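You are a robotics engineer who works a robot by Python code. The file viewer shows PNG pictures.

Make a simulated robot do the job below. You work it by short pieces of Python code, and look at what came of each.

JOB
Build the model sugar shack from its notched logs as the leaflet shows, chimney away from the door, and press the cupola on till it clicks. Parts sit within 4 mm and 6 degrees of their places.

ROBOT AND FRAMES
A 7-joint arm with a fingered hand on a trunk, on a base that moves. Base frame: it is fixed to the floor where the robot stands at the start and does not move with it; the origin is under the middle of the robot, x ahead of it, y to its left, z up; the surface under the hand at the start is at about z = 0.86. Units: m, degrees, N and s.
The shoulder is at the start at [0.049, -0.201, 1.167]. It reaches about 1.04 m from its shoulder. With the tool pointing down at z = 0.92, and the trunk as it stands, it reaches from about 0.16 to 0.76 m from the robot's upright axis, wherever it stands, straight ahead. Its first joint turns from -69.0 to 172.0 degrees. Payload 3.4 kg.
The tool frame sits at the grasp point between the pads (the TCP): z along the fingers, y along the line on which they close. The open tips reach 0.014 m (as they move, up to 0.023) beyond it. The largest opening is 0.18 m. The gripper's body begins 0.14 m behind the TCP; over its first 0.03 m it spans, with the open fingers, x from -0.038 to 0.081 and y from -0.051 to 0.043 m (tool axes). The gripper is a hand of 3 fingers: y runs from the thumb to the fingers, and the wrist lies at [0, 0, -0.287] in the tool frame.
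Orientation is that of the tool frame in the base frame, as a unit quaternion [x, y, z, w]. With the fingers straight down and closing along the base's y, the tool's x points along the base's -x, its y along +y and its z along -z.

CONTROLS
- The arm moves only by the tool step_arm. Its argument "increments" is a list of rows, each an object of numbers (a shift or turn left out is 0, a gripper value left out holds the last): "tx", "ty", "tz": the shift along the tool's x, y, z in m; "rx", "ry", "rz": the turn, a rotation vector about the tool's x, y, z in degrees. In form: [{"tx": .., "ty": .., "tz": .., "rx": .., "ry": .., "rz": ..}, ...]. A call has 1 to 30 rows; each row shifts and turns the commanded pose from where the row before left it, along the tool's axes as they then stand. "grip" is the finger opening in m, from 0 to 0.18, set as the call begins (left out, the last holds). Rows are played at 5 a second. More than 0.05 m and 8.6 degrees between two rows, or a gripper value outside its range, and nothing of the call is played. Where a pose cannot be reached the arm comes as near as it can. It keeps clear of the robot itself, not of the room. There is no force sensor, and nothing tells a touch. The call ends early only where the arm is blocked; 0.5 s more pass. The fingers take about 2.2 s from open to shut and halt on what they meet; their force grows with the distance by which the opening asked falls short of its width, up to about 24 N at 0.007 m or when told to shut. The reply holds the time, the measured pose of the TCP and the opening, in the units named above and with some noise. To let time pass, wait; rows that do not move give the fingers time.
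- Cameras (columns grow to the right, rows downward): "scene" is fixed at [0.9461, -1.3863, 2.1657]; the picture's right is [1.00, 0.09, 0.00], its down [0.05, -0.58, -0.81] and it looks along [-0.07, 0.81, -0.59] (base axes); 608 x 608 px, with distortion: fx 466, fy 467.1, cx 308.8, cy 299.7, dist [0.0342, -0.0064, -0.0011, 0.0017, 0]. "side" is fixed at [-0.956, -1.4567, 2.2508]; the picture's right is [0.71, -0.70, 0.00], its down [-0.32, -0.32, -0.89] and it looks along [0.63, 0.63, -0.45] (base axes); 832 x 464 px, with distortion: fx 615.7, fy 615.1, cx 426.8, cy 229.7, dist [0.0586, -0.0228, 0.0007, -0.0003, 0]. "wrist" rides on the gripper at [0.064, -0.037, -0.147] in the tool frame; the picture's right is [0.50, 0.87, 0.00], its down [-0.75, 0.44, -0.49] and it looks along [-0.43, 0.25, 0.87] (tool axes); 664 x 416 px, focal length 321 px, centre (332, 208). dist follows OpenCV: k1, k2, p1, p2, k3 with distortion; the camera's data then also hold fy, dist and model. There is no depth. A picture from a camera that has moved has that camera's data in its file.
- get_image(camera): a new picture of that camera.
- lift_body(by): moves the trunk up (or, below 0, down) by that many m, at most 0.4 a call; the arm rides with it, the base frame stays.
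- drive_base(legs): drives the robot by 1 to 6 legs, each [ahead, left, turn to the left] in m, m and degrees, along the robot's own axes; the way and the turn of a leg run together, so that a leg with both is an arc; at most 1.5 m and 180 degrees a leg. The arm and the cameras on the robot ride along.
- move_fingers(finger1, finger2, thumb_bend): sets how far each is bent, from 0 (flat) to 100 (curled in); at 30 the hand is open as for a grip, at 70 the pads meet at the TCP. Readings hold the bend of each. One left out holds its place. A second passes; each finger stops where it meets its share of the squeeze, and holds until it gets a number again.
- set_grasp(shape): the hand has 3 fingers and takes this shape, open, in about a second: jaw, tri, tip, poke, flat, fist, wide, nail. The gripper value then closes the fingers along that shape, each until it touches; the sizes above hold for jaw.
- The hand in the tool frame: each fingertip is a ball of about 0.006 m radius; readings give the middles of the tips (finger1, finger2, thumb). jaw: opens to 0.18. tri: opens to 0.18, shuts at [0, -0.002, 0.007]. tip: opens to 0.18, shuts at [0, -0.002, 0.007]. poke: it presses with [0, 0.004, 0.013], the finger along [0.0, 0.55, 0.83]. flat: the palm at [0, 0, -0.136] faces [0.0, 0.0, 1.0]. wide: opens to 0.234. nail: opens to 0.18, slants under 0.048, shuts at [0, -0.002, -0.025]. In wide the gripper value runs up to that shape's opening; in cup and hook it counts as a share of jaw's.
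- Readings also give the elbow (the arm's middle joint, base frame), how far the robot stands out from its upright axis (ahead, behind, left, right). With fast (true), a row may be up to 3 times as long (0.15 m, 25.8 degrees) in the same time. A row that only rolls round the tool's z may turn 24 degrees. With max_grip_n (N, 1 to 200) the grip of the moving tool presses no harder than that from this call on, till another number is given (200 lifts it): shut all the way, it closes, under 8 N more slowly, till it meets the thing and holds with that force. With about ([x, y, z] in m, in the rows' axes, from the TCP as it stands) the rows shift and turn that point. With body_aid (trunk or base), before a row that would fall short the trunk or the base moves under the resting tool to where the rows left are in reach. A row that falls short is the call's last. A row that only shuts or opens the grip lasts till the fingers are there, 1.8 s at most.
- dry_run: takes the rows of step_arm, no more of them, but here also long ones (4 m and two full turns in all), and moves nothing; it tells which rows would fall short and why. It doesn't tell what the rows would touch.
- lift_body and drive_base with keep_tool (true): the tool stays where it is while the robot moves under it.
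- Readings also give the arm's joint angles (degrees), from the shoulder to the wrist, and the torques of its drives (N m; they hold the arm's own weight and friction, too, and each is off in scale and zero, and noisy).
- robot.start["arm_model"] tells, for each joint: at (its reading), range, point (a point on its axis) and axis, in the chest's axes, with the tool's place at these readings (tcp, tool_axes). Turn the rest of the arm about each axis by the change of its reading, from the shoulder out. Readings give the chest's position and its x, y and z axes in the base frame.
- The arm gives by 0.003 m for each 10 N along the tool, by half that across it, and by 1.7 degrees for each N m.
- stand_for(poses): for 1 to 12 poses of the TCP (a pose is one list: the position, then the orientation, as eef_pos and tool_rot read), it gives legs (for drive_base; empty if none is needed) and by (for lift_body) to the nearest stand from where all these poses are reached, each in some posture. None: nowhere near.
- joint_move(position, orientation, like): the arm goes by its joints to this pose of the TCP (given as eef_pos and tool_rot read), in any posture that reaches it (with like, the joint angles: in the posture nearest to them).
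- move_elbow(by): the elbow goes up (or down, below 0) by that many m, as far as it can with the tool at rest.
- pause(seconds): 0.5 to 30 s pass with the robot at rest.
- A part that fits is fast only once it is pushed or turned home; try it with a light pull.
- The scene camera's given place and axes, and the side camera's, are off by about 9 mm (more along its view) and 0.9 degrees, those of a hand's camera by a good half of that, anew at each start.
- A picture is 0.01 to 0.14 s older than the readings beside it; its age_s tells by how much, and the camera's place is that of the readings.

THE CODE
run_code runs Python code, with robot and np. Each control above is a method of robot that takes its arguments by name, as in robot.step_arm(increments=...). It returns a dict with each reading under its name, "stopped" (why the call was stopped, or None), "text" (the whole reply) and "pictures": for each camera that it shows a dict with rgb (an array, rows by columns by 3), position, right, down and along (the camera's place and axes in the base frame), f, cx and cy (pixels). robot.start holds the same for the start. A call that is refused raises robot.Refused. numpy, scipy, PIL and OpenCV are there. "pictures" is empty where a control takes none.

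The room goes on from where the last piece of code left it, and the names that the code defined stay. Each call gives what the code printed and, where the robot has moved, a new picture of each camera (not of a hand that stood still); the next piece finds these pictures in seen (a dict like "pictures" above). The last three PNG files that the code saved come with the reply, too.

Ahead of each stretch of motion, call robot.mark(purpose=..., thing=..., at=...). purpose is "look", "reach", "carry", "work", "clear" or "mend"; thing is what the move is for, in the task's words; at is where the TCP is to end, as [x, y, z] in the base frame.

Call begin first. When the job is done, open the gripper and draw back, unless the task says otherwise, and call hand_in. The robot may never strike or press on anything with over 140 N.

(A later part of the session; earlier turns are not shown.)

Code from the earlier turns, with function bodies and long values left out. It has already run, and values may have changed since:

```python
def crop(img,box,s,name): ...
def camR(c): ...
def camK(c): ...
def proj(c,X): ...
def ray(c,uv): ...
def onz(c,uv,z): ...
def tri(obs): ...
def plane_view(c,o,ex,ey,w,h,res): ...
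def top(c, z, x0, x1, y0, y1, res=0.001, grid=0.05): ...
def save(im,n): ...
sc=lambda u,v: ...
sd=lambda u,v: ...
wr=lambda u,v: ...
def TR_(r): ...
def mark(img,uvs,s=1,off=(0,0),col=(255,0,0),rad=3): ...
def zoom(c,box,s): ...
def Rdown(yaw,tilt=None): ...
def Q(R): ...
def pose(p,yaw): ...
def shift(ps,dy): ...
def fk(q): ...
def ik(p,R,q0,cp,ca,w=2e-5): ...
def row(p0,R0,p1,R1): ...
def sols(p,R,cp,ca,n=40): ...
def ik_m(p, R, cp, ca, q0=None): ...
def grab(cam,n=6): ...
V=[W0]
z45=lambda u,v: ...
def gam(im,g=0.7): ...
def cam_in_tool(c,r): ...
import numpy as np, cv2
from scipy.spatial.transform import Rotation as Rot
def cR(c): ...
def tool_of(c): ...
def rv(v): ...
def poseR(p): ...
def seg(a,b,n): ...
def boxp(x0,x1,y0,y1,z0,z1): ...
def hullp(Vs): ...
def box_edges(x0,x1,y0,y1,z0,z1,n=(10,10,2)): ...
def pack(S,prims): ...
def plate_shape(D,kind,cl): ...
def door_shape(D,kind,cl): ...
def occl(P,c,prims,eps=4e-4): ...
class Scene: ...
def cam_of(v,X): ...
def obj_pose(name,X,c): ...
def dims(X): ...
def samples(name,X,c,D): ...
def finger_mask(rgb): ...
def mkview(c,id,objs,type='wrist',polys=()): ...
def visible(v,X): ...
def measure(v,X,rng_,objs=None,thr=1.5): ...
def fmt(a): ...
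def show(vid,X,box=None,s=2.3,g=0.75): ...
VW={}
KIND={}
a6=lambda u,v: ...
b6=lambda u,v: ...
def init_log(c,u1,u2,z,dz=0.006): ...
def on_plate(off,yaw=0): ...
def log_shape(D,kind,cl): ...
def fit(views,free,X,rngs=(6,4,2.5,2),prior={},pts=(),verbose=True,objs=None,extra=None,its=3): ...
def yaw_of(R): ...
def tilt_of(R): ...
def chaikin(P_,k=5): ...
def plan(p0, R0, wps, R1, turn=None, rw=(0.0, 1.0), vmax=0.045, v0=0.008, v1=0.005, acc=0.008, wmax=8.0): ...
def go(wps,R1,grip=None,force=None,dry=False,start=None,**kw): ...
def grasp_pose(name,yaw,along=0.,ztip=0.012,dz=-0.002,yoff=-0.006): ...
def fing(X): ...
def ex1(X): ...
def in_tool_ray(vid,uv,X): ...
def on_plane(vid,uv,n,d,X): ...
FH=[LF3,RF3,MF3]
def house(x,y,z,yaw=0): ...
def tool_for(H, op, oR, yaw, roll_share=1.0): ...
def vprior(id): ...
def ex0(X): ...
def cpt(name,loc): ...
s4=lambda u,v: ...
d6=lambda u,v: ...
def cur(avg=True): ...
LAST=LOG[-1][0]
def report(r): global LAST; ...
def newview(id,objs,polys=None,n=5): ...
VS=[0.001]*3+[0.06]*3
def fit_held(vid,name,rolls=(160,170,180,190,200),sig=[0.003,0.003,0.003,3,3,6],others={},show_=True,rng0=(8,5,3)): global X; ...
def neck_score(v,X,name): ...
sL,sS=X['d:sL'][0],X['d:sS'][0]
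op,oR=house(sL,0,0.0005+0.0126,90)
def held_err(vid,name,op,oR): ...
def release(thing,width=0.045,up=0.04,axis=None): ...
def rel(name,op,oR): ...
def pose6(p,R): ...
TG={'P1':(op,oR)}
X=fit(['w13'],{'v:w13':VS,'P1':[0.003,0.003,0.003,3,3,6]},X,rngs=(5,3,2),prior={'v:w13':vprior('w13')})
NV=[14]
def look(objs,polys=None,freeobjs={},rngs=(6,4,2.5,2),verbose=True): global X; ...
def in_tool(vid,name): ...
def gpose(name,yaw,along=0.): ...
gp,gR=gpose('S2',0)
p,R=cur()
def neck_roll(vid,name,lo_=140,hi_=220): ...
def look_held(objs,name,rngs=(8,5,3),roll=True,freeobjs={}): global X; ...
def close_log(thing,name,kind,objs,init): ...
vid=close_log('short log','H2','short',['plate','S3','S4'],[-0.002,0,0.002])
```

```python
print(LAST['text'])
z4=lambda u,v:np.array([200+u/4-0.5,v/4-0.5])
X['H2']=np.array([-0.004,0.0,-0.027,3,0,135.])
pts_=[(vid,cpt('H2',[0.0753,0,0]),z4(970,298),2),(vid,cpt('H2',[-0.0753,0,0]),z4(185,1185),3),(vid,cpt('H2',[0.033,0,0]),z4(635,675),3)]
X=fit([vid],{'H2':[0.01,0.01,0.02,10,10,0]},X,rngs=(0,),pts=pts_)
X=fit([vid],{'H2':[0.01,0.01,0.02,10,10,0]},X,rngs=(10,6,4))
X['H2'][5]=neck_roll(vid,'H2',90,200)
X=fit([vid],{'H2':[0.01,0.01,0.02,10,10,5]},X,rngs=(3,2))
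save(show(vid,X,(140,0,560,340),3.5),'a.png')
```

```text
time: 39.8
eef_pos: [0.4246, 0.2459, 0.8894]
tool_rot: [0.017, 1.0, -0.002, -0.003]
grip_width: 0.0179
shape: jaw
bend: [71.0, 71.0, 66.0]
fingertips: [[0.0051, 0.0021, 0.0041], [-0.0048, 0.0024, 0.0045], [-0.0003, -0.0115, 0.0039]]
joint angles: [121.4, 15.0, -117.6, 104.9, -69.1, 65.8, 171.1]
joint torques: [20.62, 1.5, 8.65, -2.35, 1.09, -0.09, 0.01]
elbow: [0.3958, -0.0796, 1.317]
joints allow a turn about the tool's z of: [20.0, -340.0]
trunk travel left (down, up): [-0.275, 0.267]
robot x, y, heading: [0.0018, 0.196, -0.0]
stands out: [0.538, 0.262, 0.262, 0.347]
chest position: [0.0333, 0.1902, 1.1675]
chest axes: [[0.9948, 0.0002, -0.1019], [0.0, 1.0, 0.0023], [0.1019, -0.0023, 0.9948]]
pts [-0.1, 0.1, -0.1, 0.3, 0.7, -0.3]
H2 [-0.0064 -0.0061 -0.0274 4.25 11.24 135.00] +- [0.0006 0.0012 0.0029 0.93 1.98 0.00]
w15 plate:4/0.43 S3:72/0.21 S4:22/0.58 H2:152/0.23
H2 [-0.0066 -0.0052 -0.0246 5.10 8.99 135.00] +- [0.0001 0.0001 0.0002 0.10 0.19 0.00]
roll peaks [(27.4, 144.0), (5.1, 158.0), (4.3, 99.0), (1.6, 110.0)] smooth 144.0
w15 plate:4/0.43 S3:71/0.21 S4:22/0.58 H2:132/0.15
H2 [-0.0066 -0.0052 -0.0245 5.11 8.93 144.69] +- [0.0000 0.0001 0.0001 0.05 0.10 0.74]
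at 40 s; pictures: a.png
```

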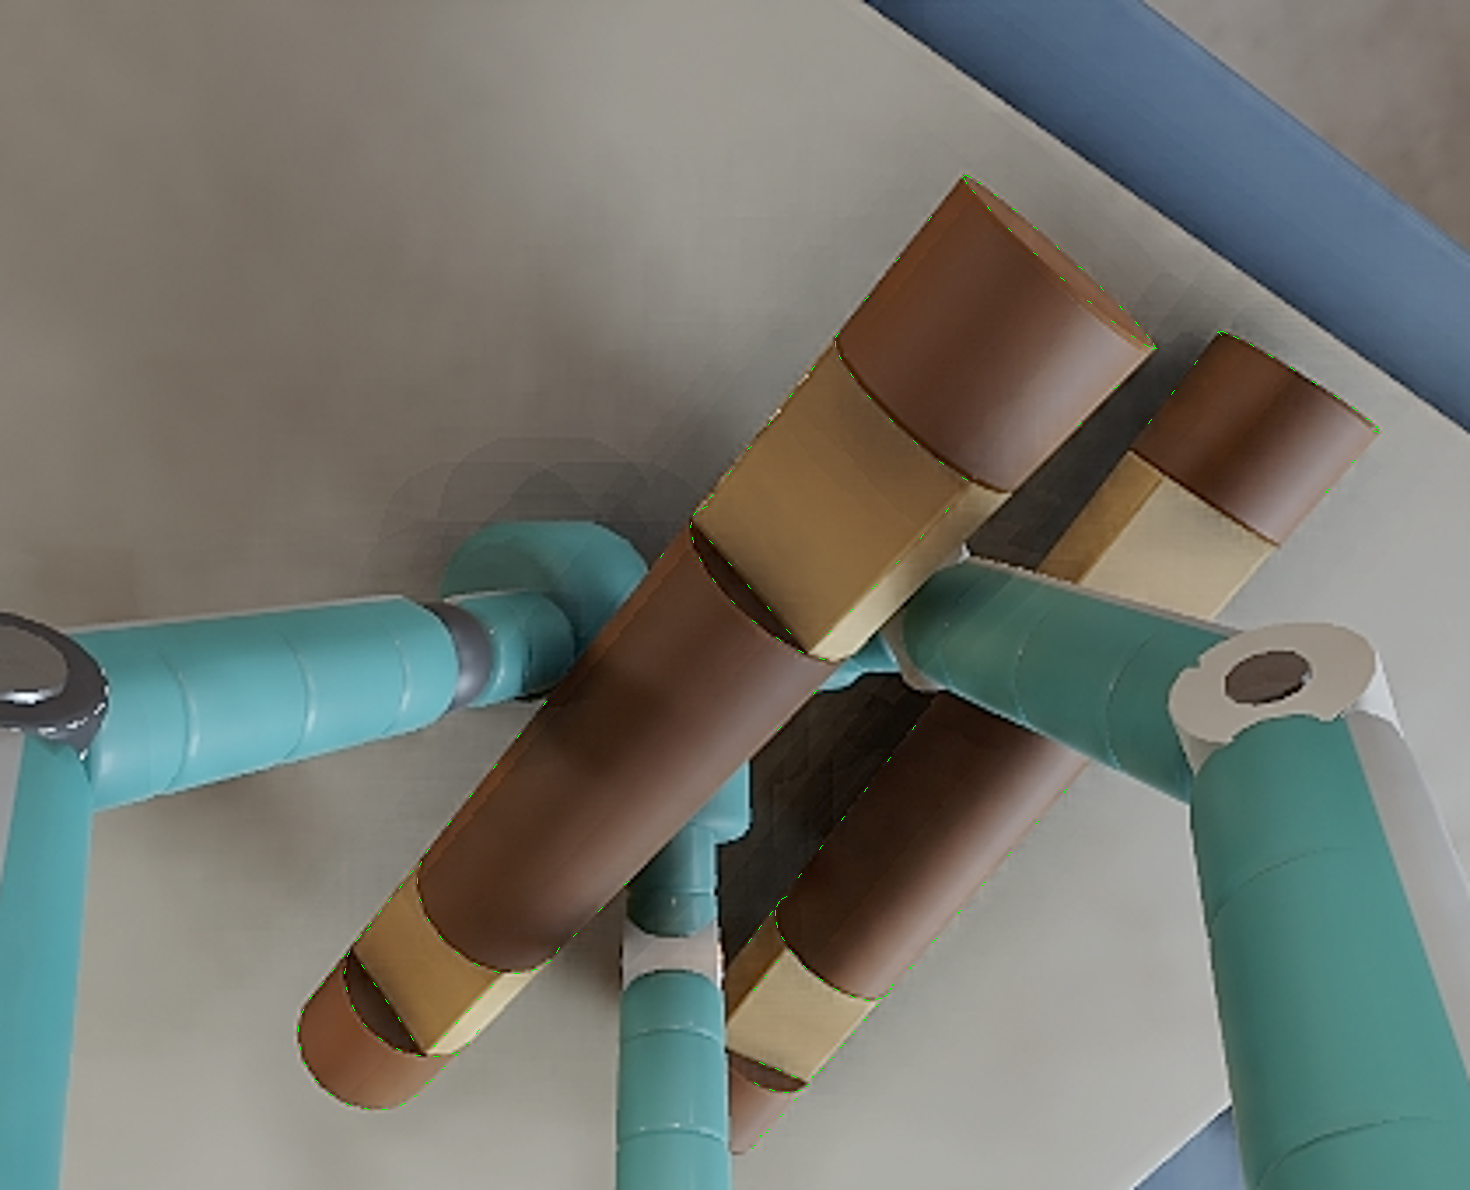

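```python
Sa=grab('scene',10); Da=grab('side',10); Wa=grab('wrist',4)
print(np.abs(cv2.GaussianBlur(Wa['rgb'],(0,0),1).astype(int)-cv2.GaussianBlur(V[-1]['rgb'],(0,0),1)).max())
save(np.hstack([gam(zoom(Sa,(200,270,265,335),12)),gam(zoom(Da,(350,240,415,305),12))]),'a.png')
save(gam(zoom(Wa,(230,120,450,300),6.5),0.6),'b.png')
```

```text
6
at 40 s; pictures: a.png, b.png
```

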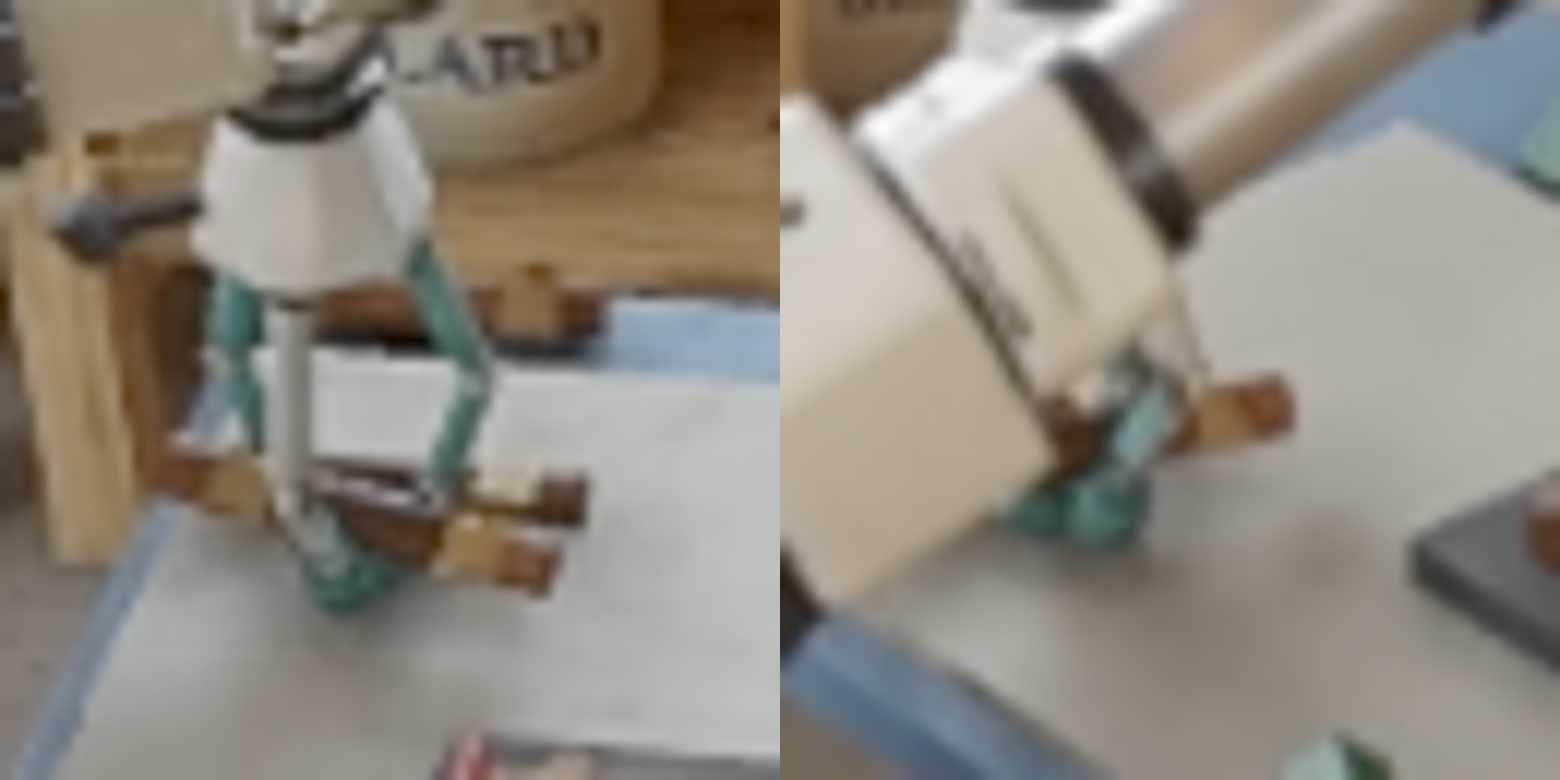

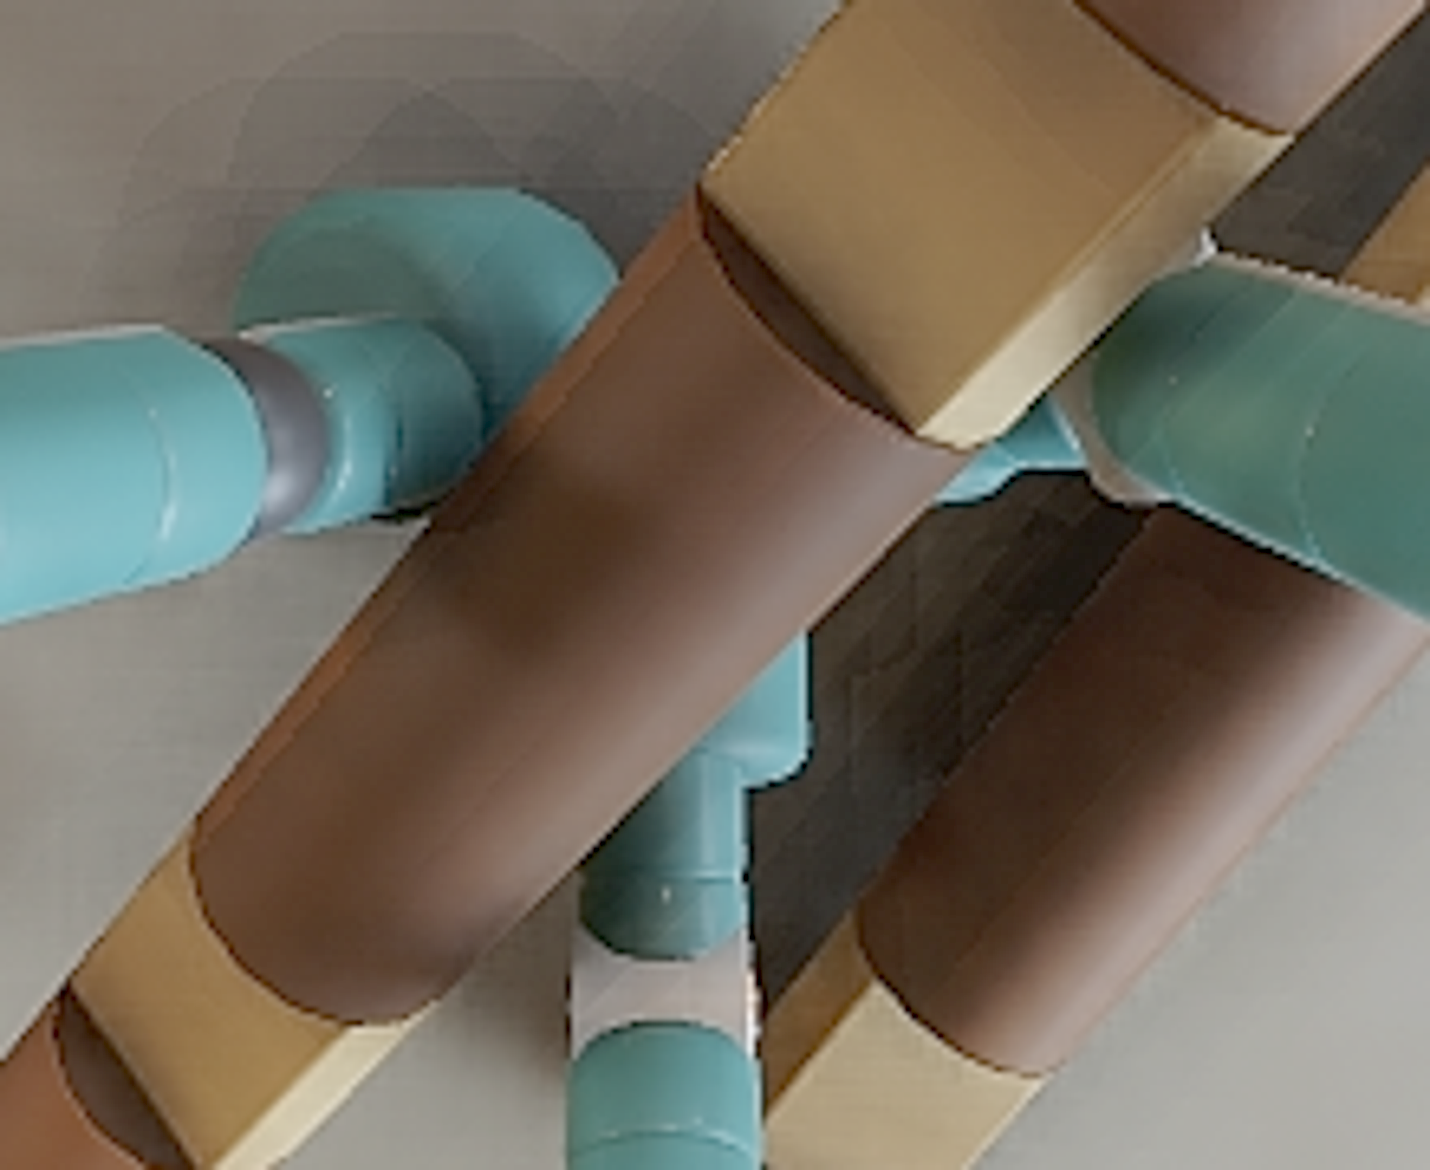

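```python
p,R=cur(); robot.mark(purpose='mend',thing='short log',at=p.tolist())
r=robot.step_arm(increments=[{}],grip=0.05); report(r)
vid=look(['plate','S3','S4'],rngs=(4,2.5,2))
save(gam(zoom(V[-1],(140,0,560,340),3.5)),'a.png')
```

```text
t 40.7 stopped None tcp [0.4255 0.2458 0.89  ] yaw -1.91 tilt [-0.15  0.29] grip 0.0492
  tips [[0.0268, 0.0165, 0.0075], [-0.027, 0.0156, 0.0071], [0.0, -0.0304, 0.0073]] q [121.4, 15.0, -117.6, 104.9, -69.1, 65.8, 171.1] tau [20.92, 1.25, 8.7, -2.49, 1.07, -0.12, 0.07]
w16 plate:3/0.49 S3:87/0.24 S4:35/0.40
v:w16 [-0.0026 0.0013 -0.0008 0.06 -0.00 0.05] +- [0.0001 0.0001 0.0002 0.05 0.05 0.04]
at 41 s; pictures: scene, wrist, side, a.png
```

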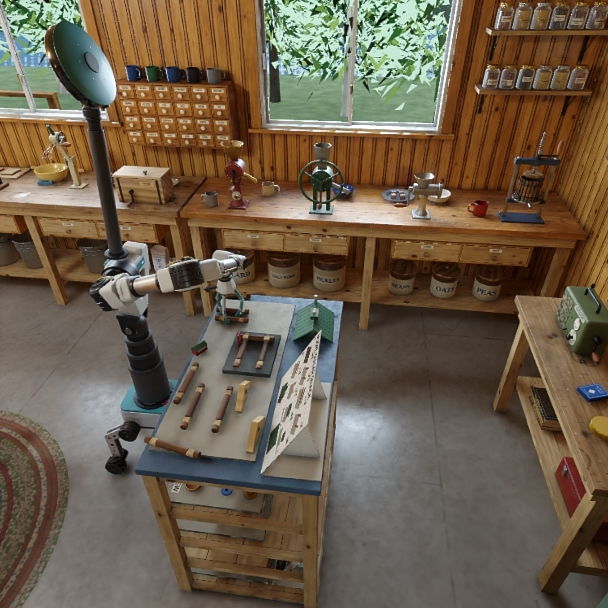

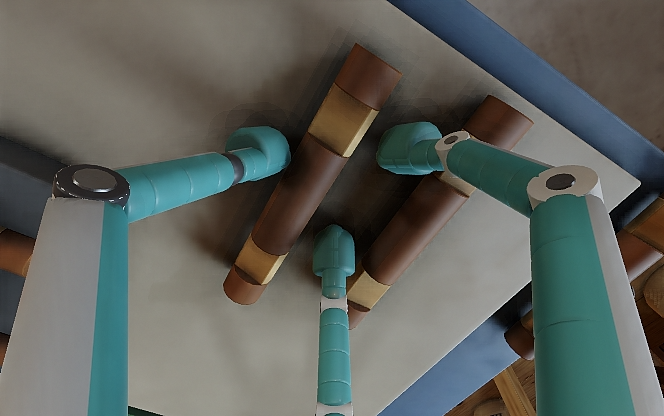

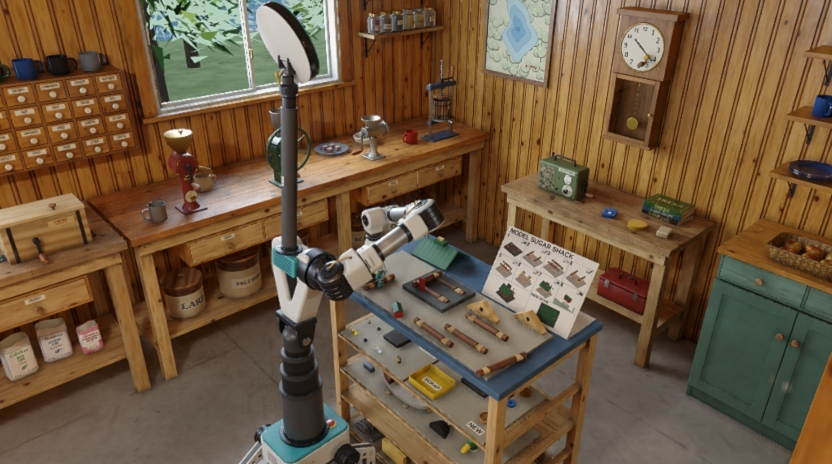

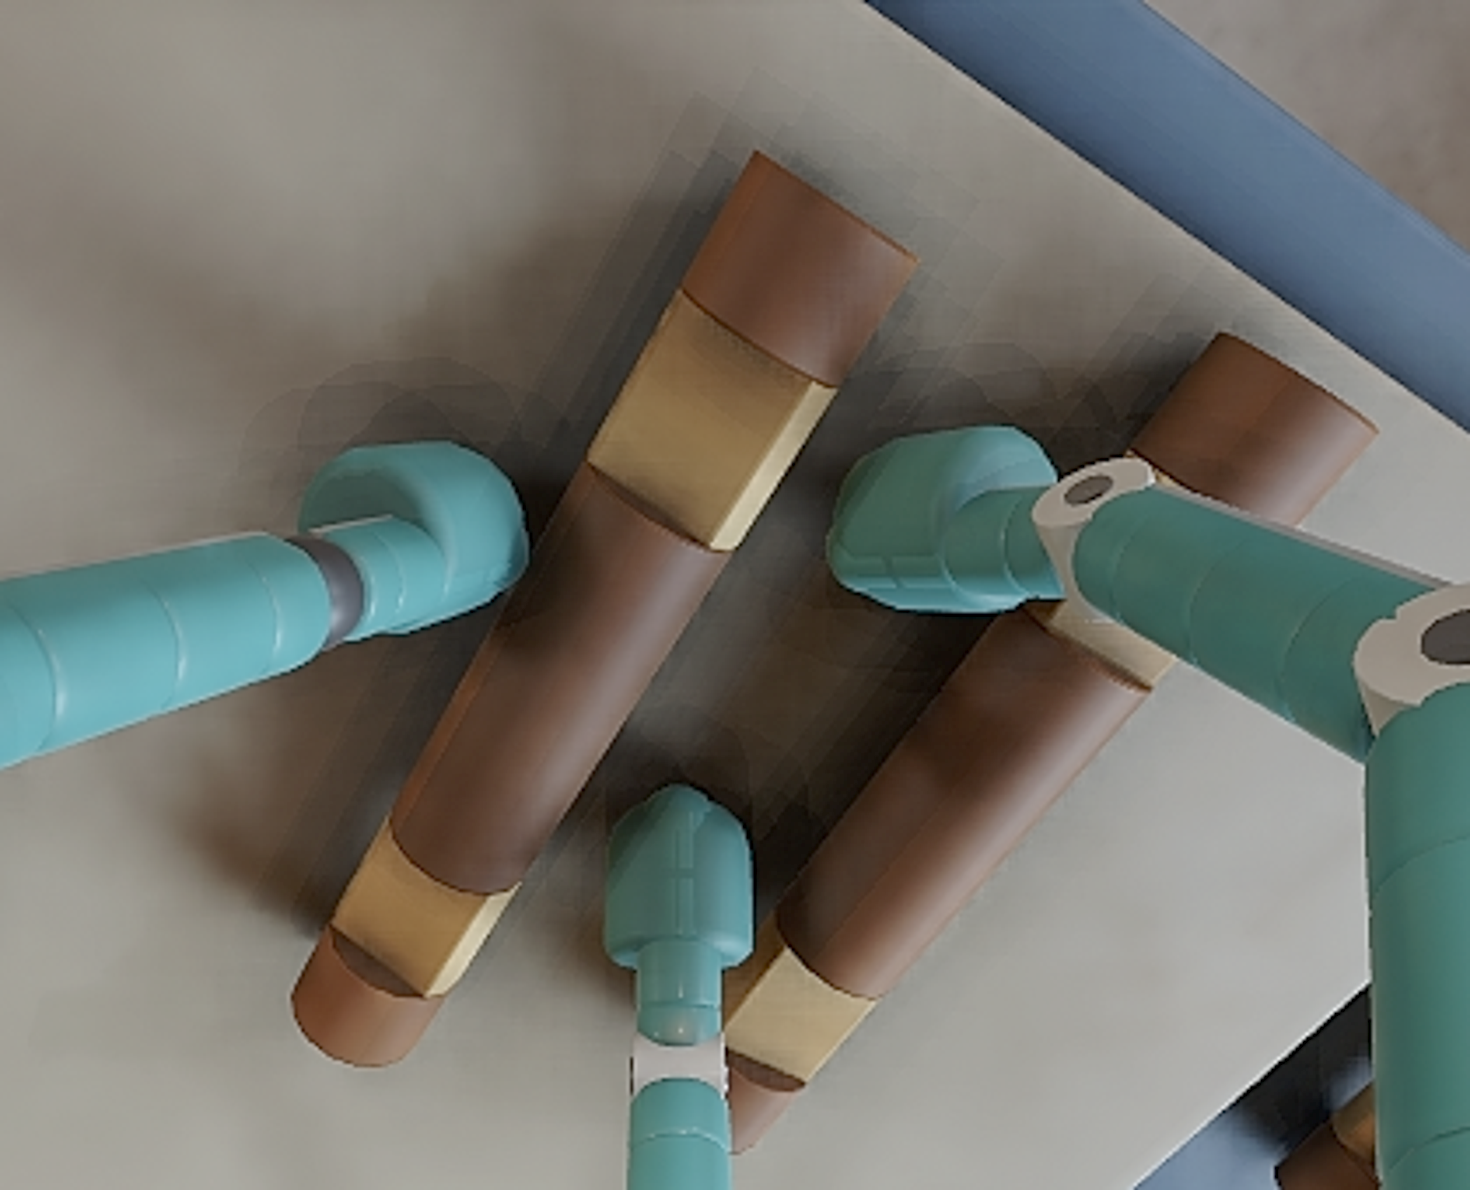

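```python
c=cam_of(VW[vid],X); z35=lambda u,v:np.array([140+u/3.5-0.5,v/3.5-0.5])
X['S2']=init_log(c,z35(425,912),z35(712,420),0.888,0.003); X['S2'][3]=(X['S2'][3]+90)%180-90; X['S2'][5]=30
VW[vid]['objs'].append('S2')
X=fit([vid],{'S2':[0.004,0.004,0.001,4,1,0]},X,rngs=(8,5,3),verbose=False)
X['S2'][5]=neck_roll(vid,'S2',-60,60)
X=fit([vid],{'S2':[0.004,0.004,0.001,4,1,3]},X,rngs=(3,2)); in_tool(vid,'S2')
save(show(vid,X,(140,0,560,340),3.5),'a.png')
```

```text
notch spacing 0.09290079659884062
roll peaks [(35.1, 23.0), (8.9, 12.0), (8.2, -52.0), (2.2, 5.0)] smooth 23.0
w16 plate:3/0.44 S3:85/0.25 S4:35/0.42 S2:149/0.19
S2 [0.4374 0.2332 0.8886 -2.12 0.05 22.52] +- [0.0001 0.0001 0.0002 0.06 0.16 0.76]
S2 in tool [-0.0141 -0.0134  0.0012] yaw 0.3
at 41 s; pictures: a.png
```

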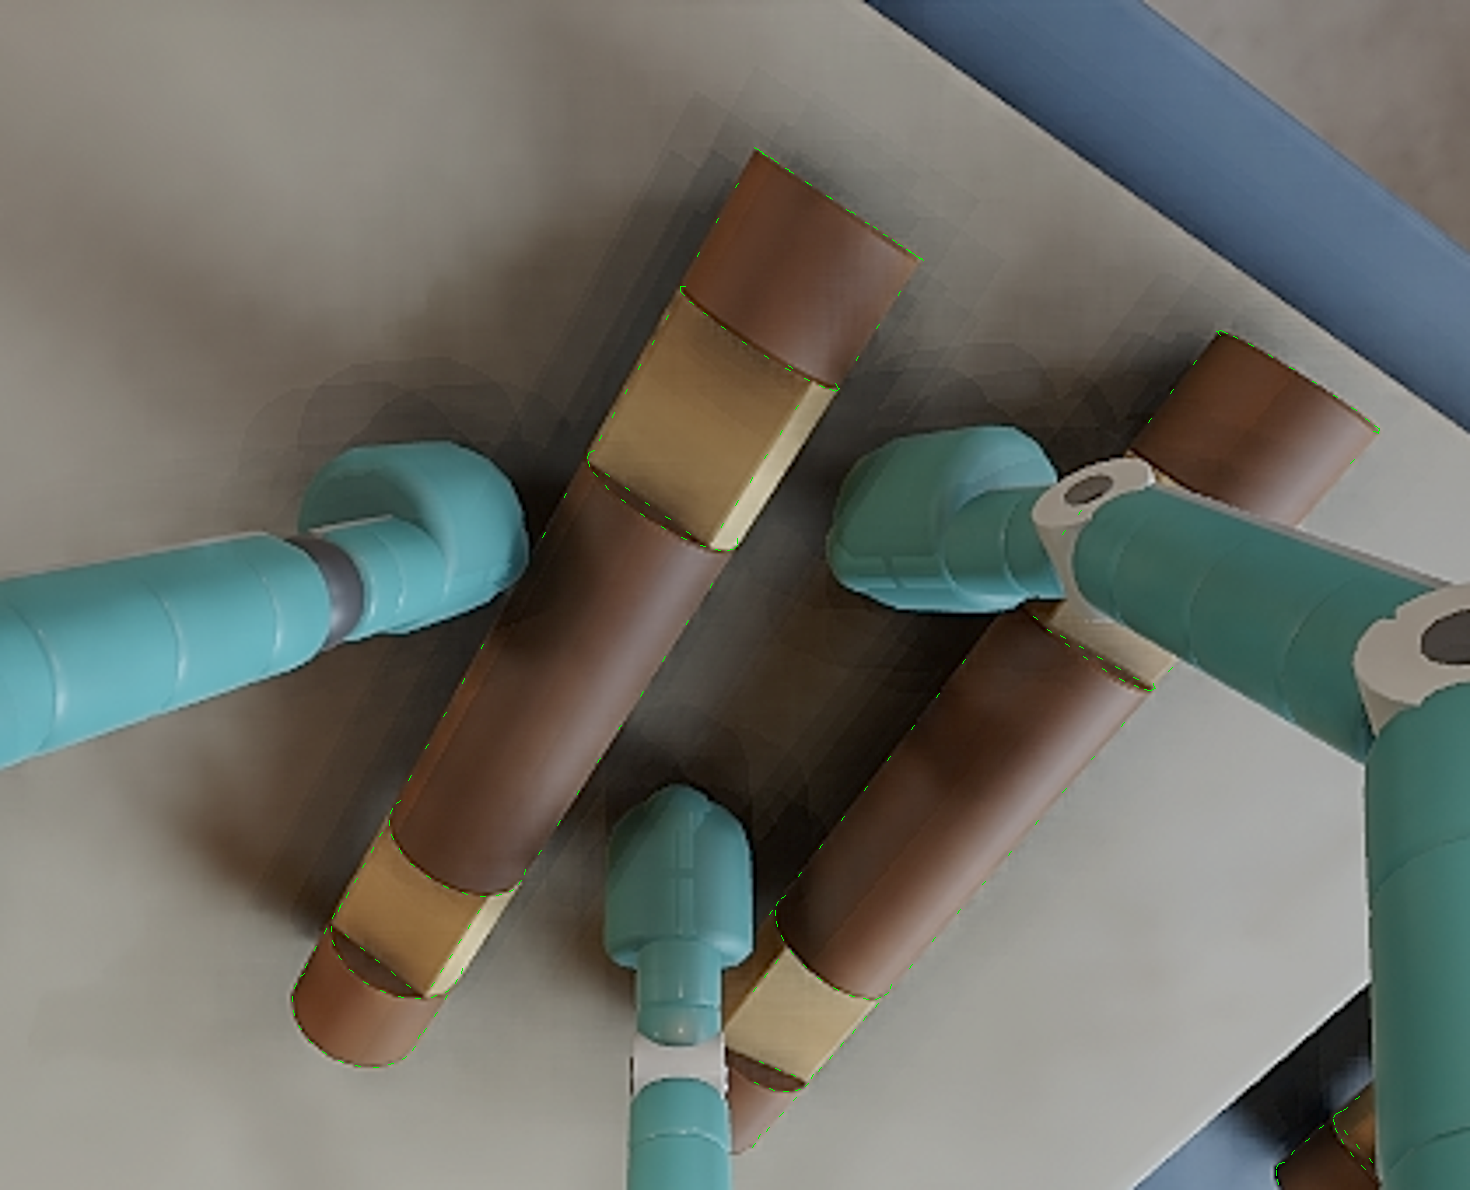

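```python
p,R=cur(); robot.mark(purpose='mend',thing='short log',at=(p+R@[-0.014,0.0055,-0.003]).tolist())
r=robot.step_arm(increments=[dict(ty=-0.002,tx=-0.002),dict(tx=-0.006,tz=-0.0015),dict(tx=-0.005,tz=-0.0015),dict(tx=-0.001,ty=0.0025),dict(ty=0.003),dict(ty=0.002)],max_grip_n=12)
r=robot.move_fingers(finger1=69,finger2=69); report(r); print(r['bend'])
KIND['H2']='short'; X['H2']=np.array([0,-0.0134,0.0042,0,0,180.])
LF4=[(0,416),(20,200),(50,160),(125,160),(225,145),(245,160),(242,190),(135,228),(135,416)]
RF4=[(664,416),(620,416),(530,190),(490,178),(410,152),(375,158),(385,202),(465,238),(483,416)]
MF4=[(316,238),(354,238),(358,416),(311,416)]
FH=[LF4,RF4,MF4]
vid=look_held(['plate','S3','S4'],'H2')
save(show(vid,X,(140,0,560,340),3.5),'a.png')
```

```text
t 43.7 stopped None tcp [0.4391 0.252  0.8918] yaw -1.88 tilt [-0.1   0.37] grip 0.0223
  tips [[0.0078, 0.0056, 0.0067], [-0.0076, 0.0036, 0.0068], [0.0004, -0.0324, 0.0067]] q [120.8, 14.3, -117.3, 102.0, -68.4, 66.7, 169.1] tau [21.1, 1.81, 8.43, -2.7, 1.09, -0.05, 0.09]
[69.0, 69.0, 59.0]
roll peaks [(19.4, 192.0), (7.1, 173.0), (0.8, 153.0), (0.8, 143.0)] smooth 191.0
w17 plate:6/0.41 S3:112/0.24 S4:37/0.18 H2:151/0.22
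v:w17 [-0.0013 0.0009 0.0001 0.05 -0.00 0.05] +- [0.0001 0.0001 0.0002 0.04 0.05 0.04]
H2 [-0.0004 -0.0136 0.0037 0.29 -0.44 191.00] +- [0.0001 0.0001 0.0002 0.06 0.21 0.00]
at 44 s; pictures: scene, wrist, side, a.png
```

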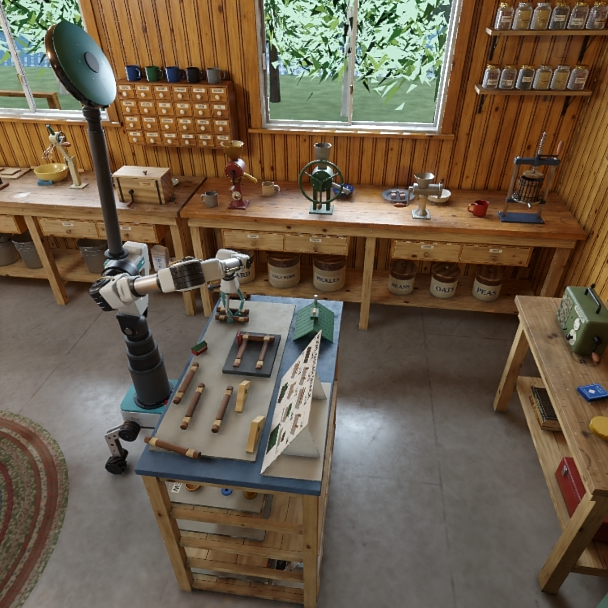

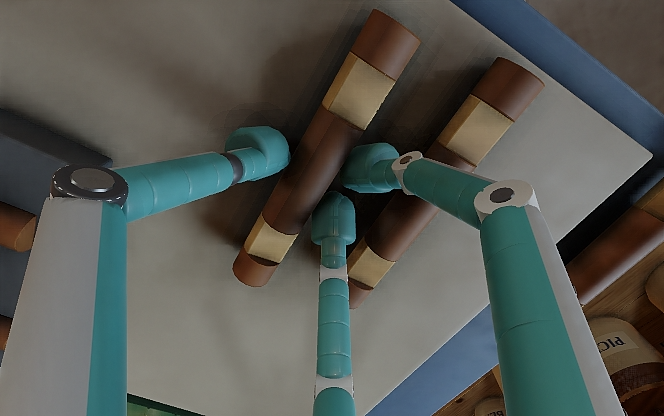

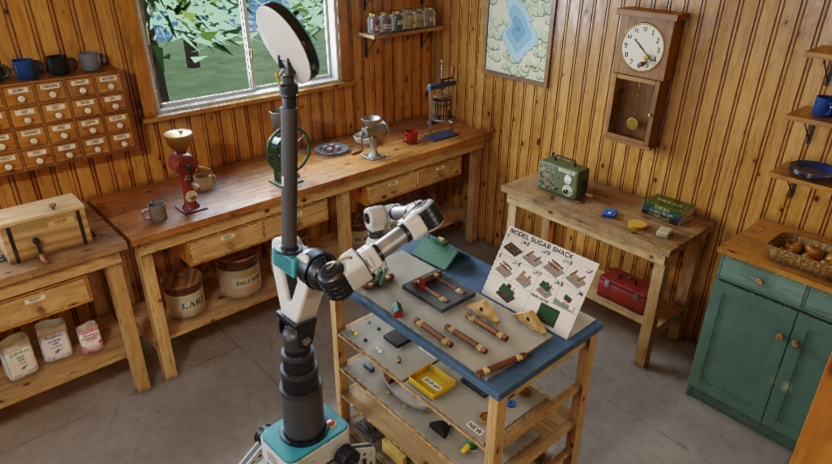

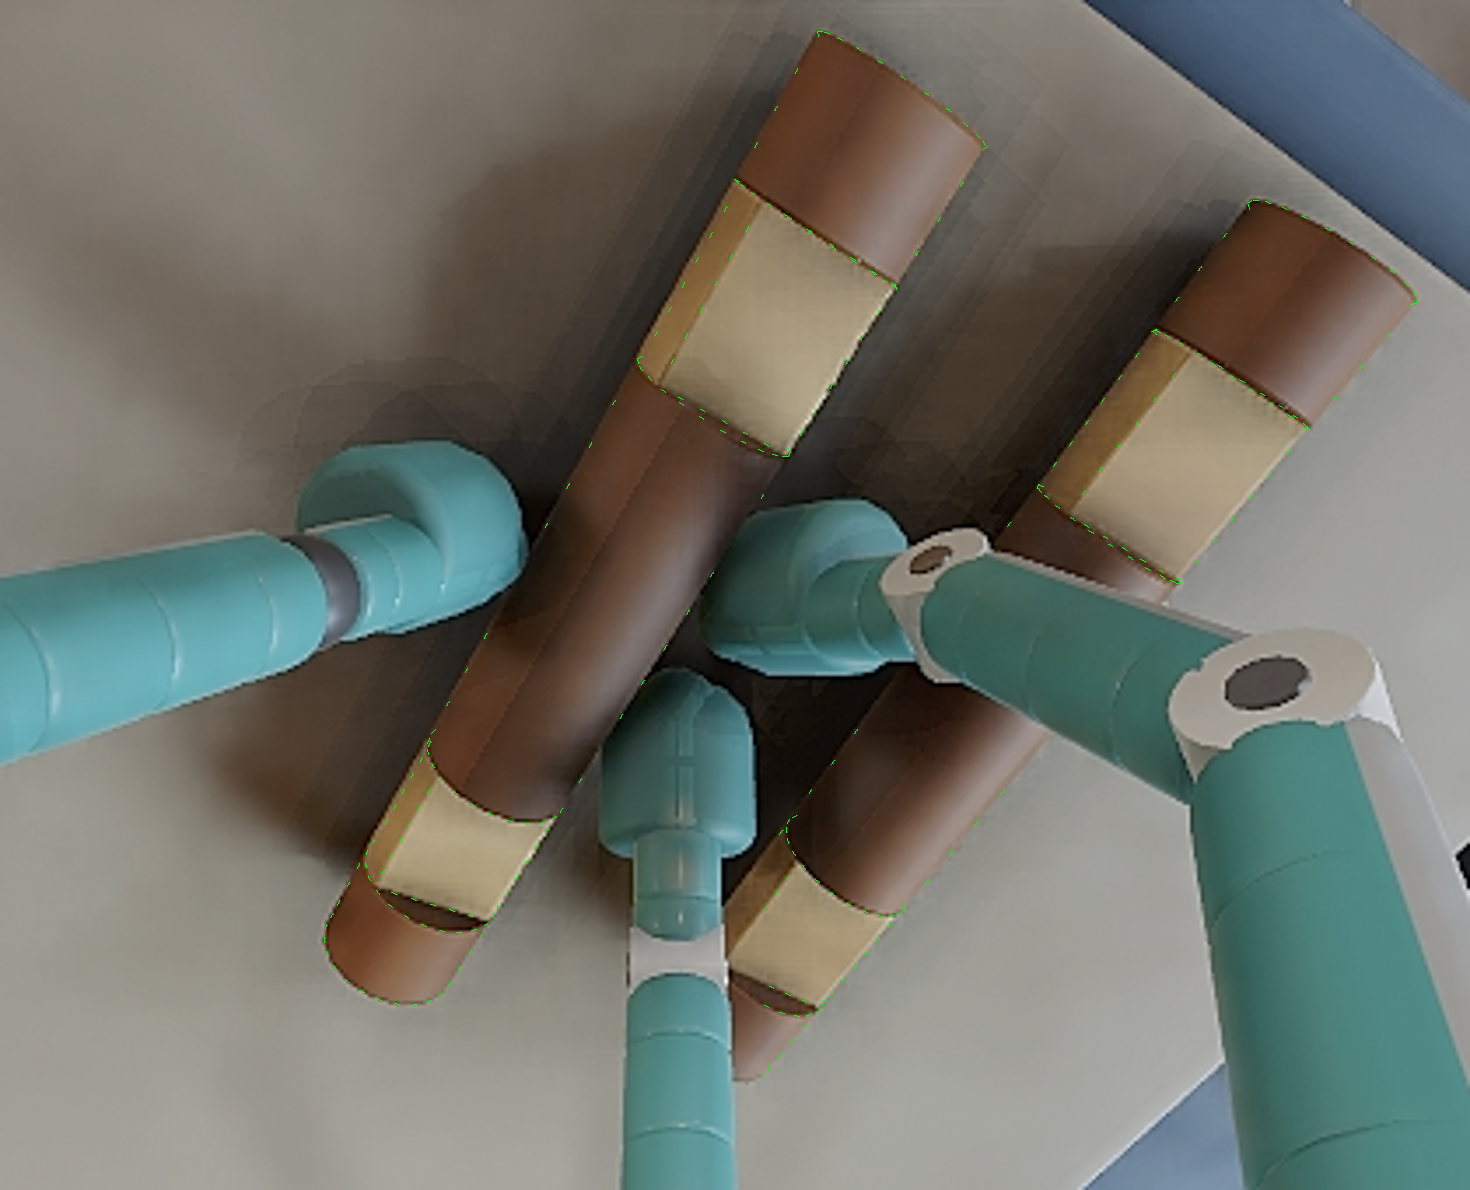

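```python
p,R=cur(); robot.mark(purpose='reach',thing='short log',at=p.tolist())
r=robot.move_fingers(finger1=71,finger2=71,thumb_bend=64); report(r); print(r['bend'])
vid=look_held(['plate','S3','S4'],'H2')
save(show(vid,X,(140,0,560,340),3.5),'a.png')
```

```text
t 44.7 stopped None tcp [0.4388 0.2512 0.8932] yaw -1.91 tilt [-0.06  0.38] grip 0.0172
  tips [[0.0049, 0.0024, 0.0064], [-0.0041, 0.0023, 0.0058], [0.0001, -0.0286, 0.0087]] q [120.9, 14.3, -117.3, 102.0, -68.3, 66.8, 169.1] tau [20.21, 0.88, 8.62, -2.59, 0.91, -0.19, 0.06]
[70.0, 70.0, 62.0]
roll peaks [(25.0, 188.0), (8.7, 175.0), (0.8, 218.0), (0.8, 210.0)] smooth 187.0
w18 plate:6/0.44 S3:113/0.21 S4:38/0.19 H2:134/0.22
v:w18 [-0.0000 0.0009 -0.0002 0.00 -0.01 0.05] +- [0.0001 0.0001 0.0002 0.04 0.05 0.04]
H2 [-0.0003 -0.0132 0.0043 0.08 -0.31 187.00] +- [0.0001 0.0001 0.0002 0.06 0.22 0.00]
at 45 s; pictures: scene, wrist, side, a.png
```

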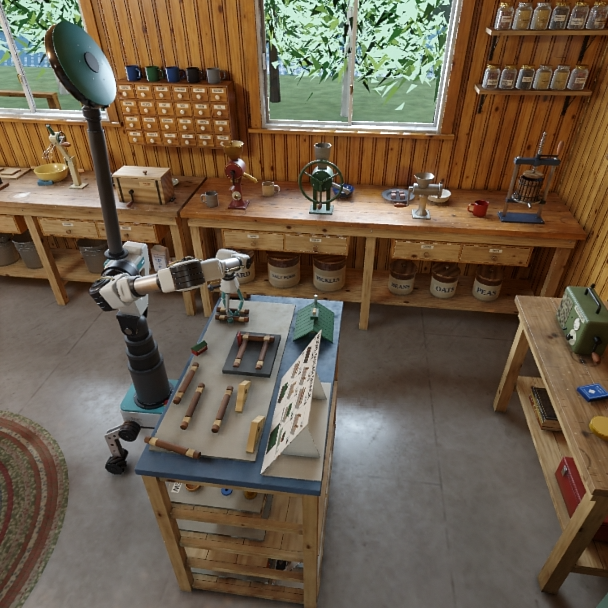

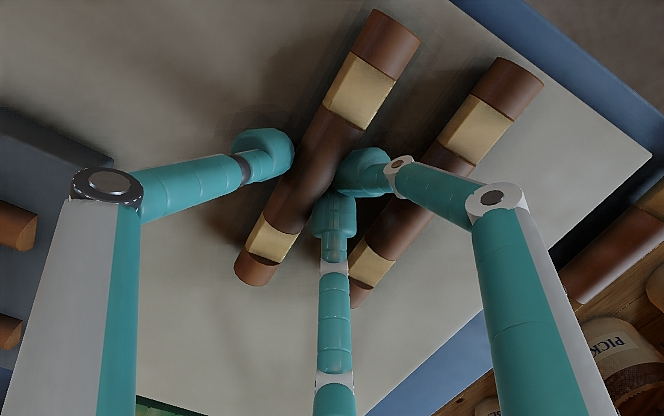

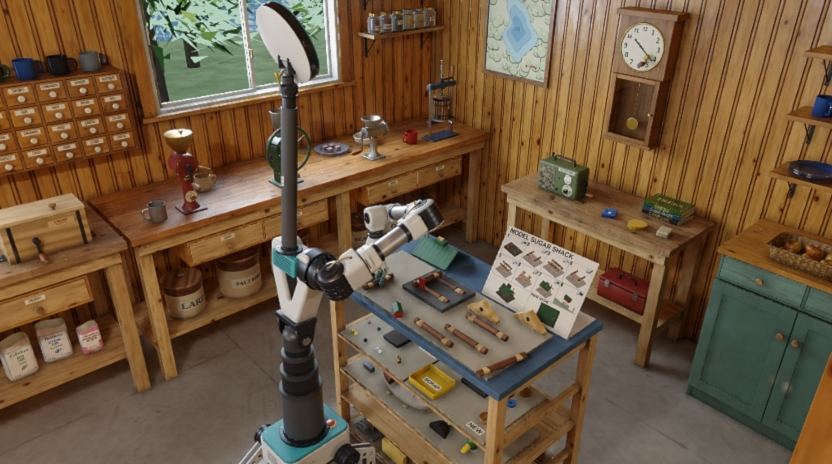

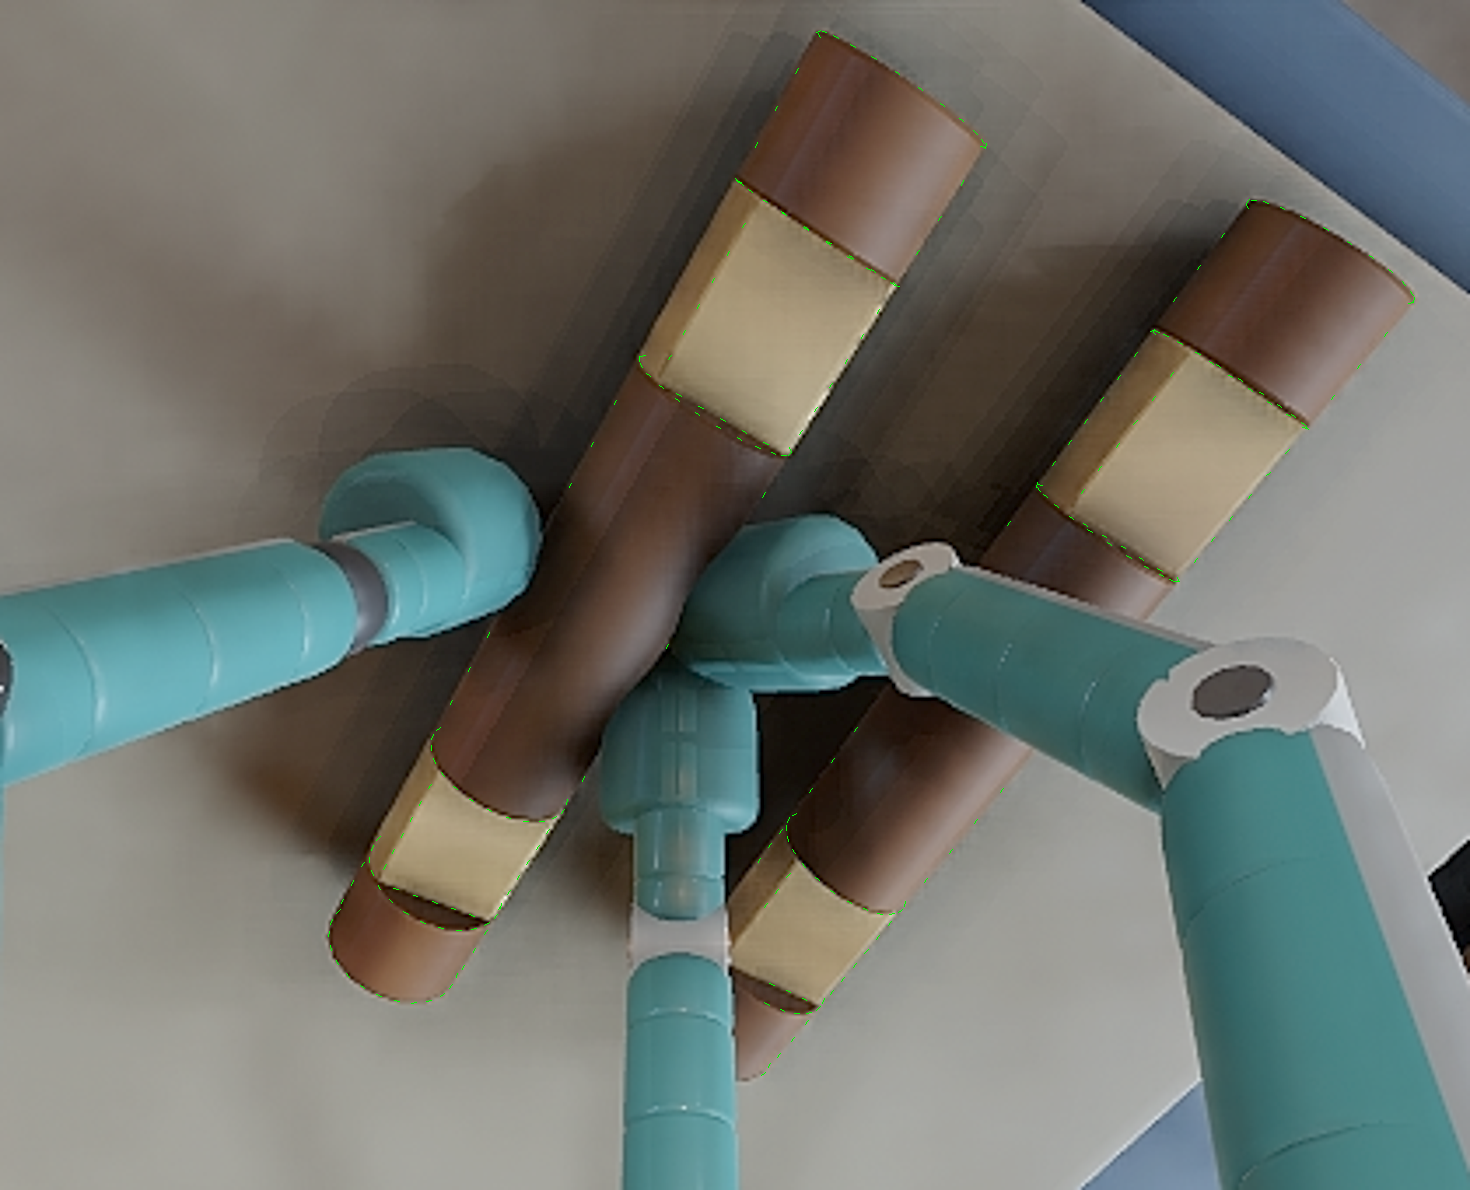

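```python
PITCH=0.0124
def seat(level,side):
    z=0.0005+PITCH*level
    return house(side*sL,0,z,90) if level%2 else house(0,side*sS,z,0)
op,oR=seat(1,-1); TG['P2']=(op,oR)
tp,tR=tool_for(X['H2'],op,oR,0,0.9); print(op,tp,yaw_of(tR),tilt_of(tR))
p,R=cur()
robot.mark(purpose='carry',thing='short log',at=tp.tolist())
wps=[p+[0,0,0.05],[p[0]+0.02,p[1]-0.04,1.0],[tp[0]-0.005,tp[1]+0.03,1.005],tp+[0,0,0.055],tp+[0,0,0.02]]
r=go(wps,tR,rw=(0.15,0.8),v0=0.004,v1=0.005,acc=0.005)
ST=['F','B','plate','door','P1']
vid=look_held(ST,'H2'); held_err(vid,'H2',op,oR)
save(show(vid,X),'a.png')
```

```text
[ 0.57533353 -0.04881606  0.90889941] [ 0.57542213 -0.03613197  0.91463492] -1.4995783545762666 [6.31 0.13]
17 rows
t 48.6 stopped None tcp [ 0.5768 -0.036   0.9353] yaw -1.41 tilt [ 6.14 -0.1 ] grip 0.0171
  tips [[0.0047, 0.0029, 0.006], [-0.0048, 0.0026, 0.0057], [0.0001, -0.0286, 0.0087]] q [119.6, 50.4, -118.4, 89.1, -69.7, 77.9, 124.2] tau [20.26, -3.62, 9.75, -1.55, 1.08, -0.24, 0.12]
roll peaks [(16.1, 174.0), (14.6, 189.0), (4.5, 183.0), (0.7, 148.0)] smooth 172.0
w19 F:74/0.23 B:41/0.23 plate:45/0.23 door:45/0.30 P1:112/0.22 H2:121/0.20
v:w19 [0.0014 0.0006 0.0002 -0.00 0.06 -0.05] +- [0.0001 0.0001 0.0001 0.05 0.04 0.03]
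H2 [-0.0006 -0.0131 0.0048 0.53 -0.50 172.00] +- [0.0001 0.0001 0.0002 0.07 0.21 0.00]
off (house along, across, up) mm [ 0.7 -2.8 19.9] rot (own x,y,z) deg [-14.1   0.4  -0.4]
at 49 s; pictures: scene, wrist, side, a.png
```

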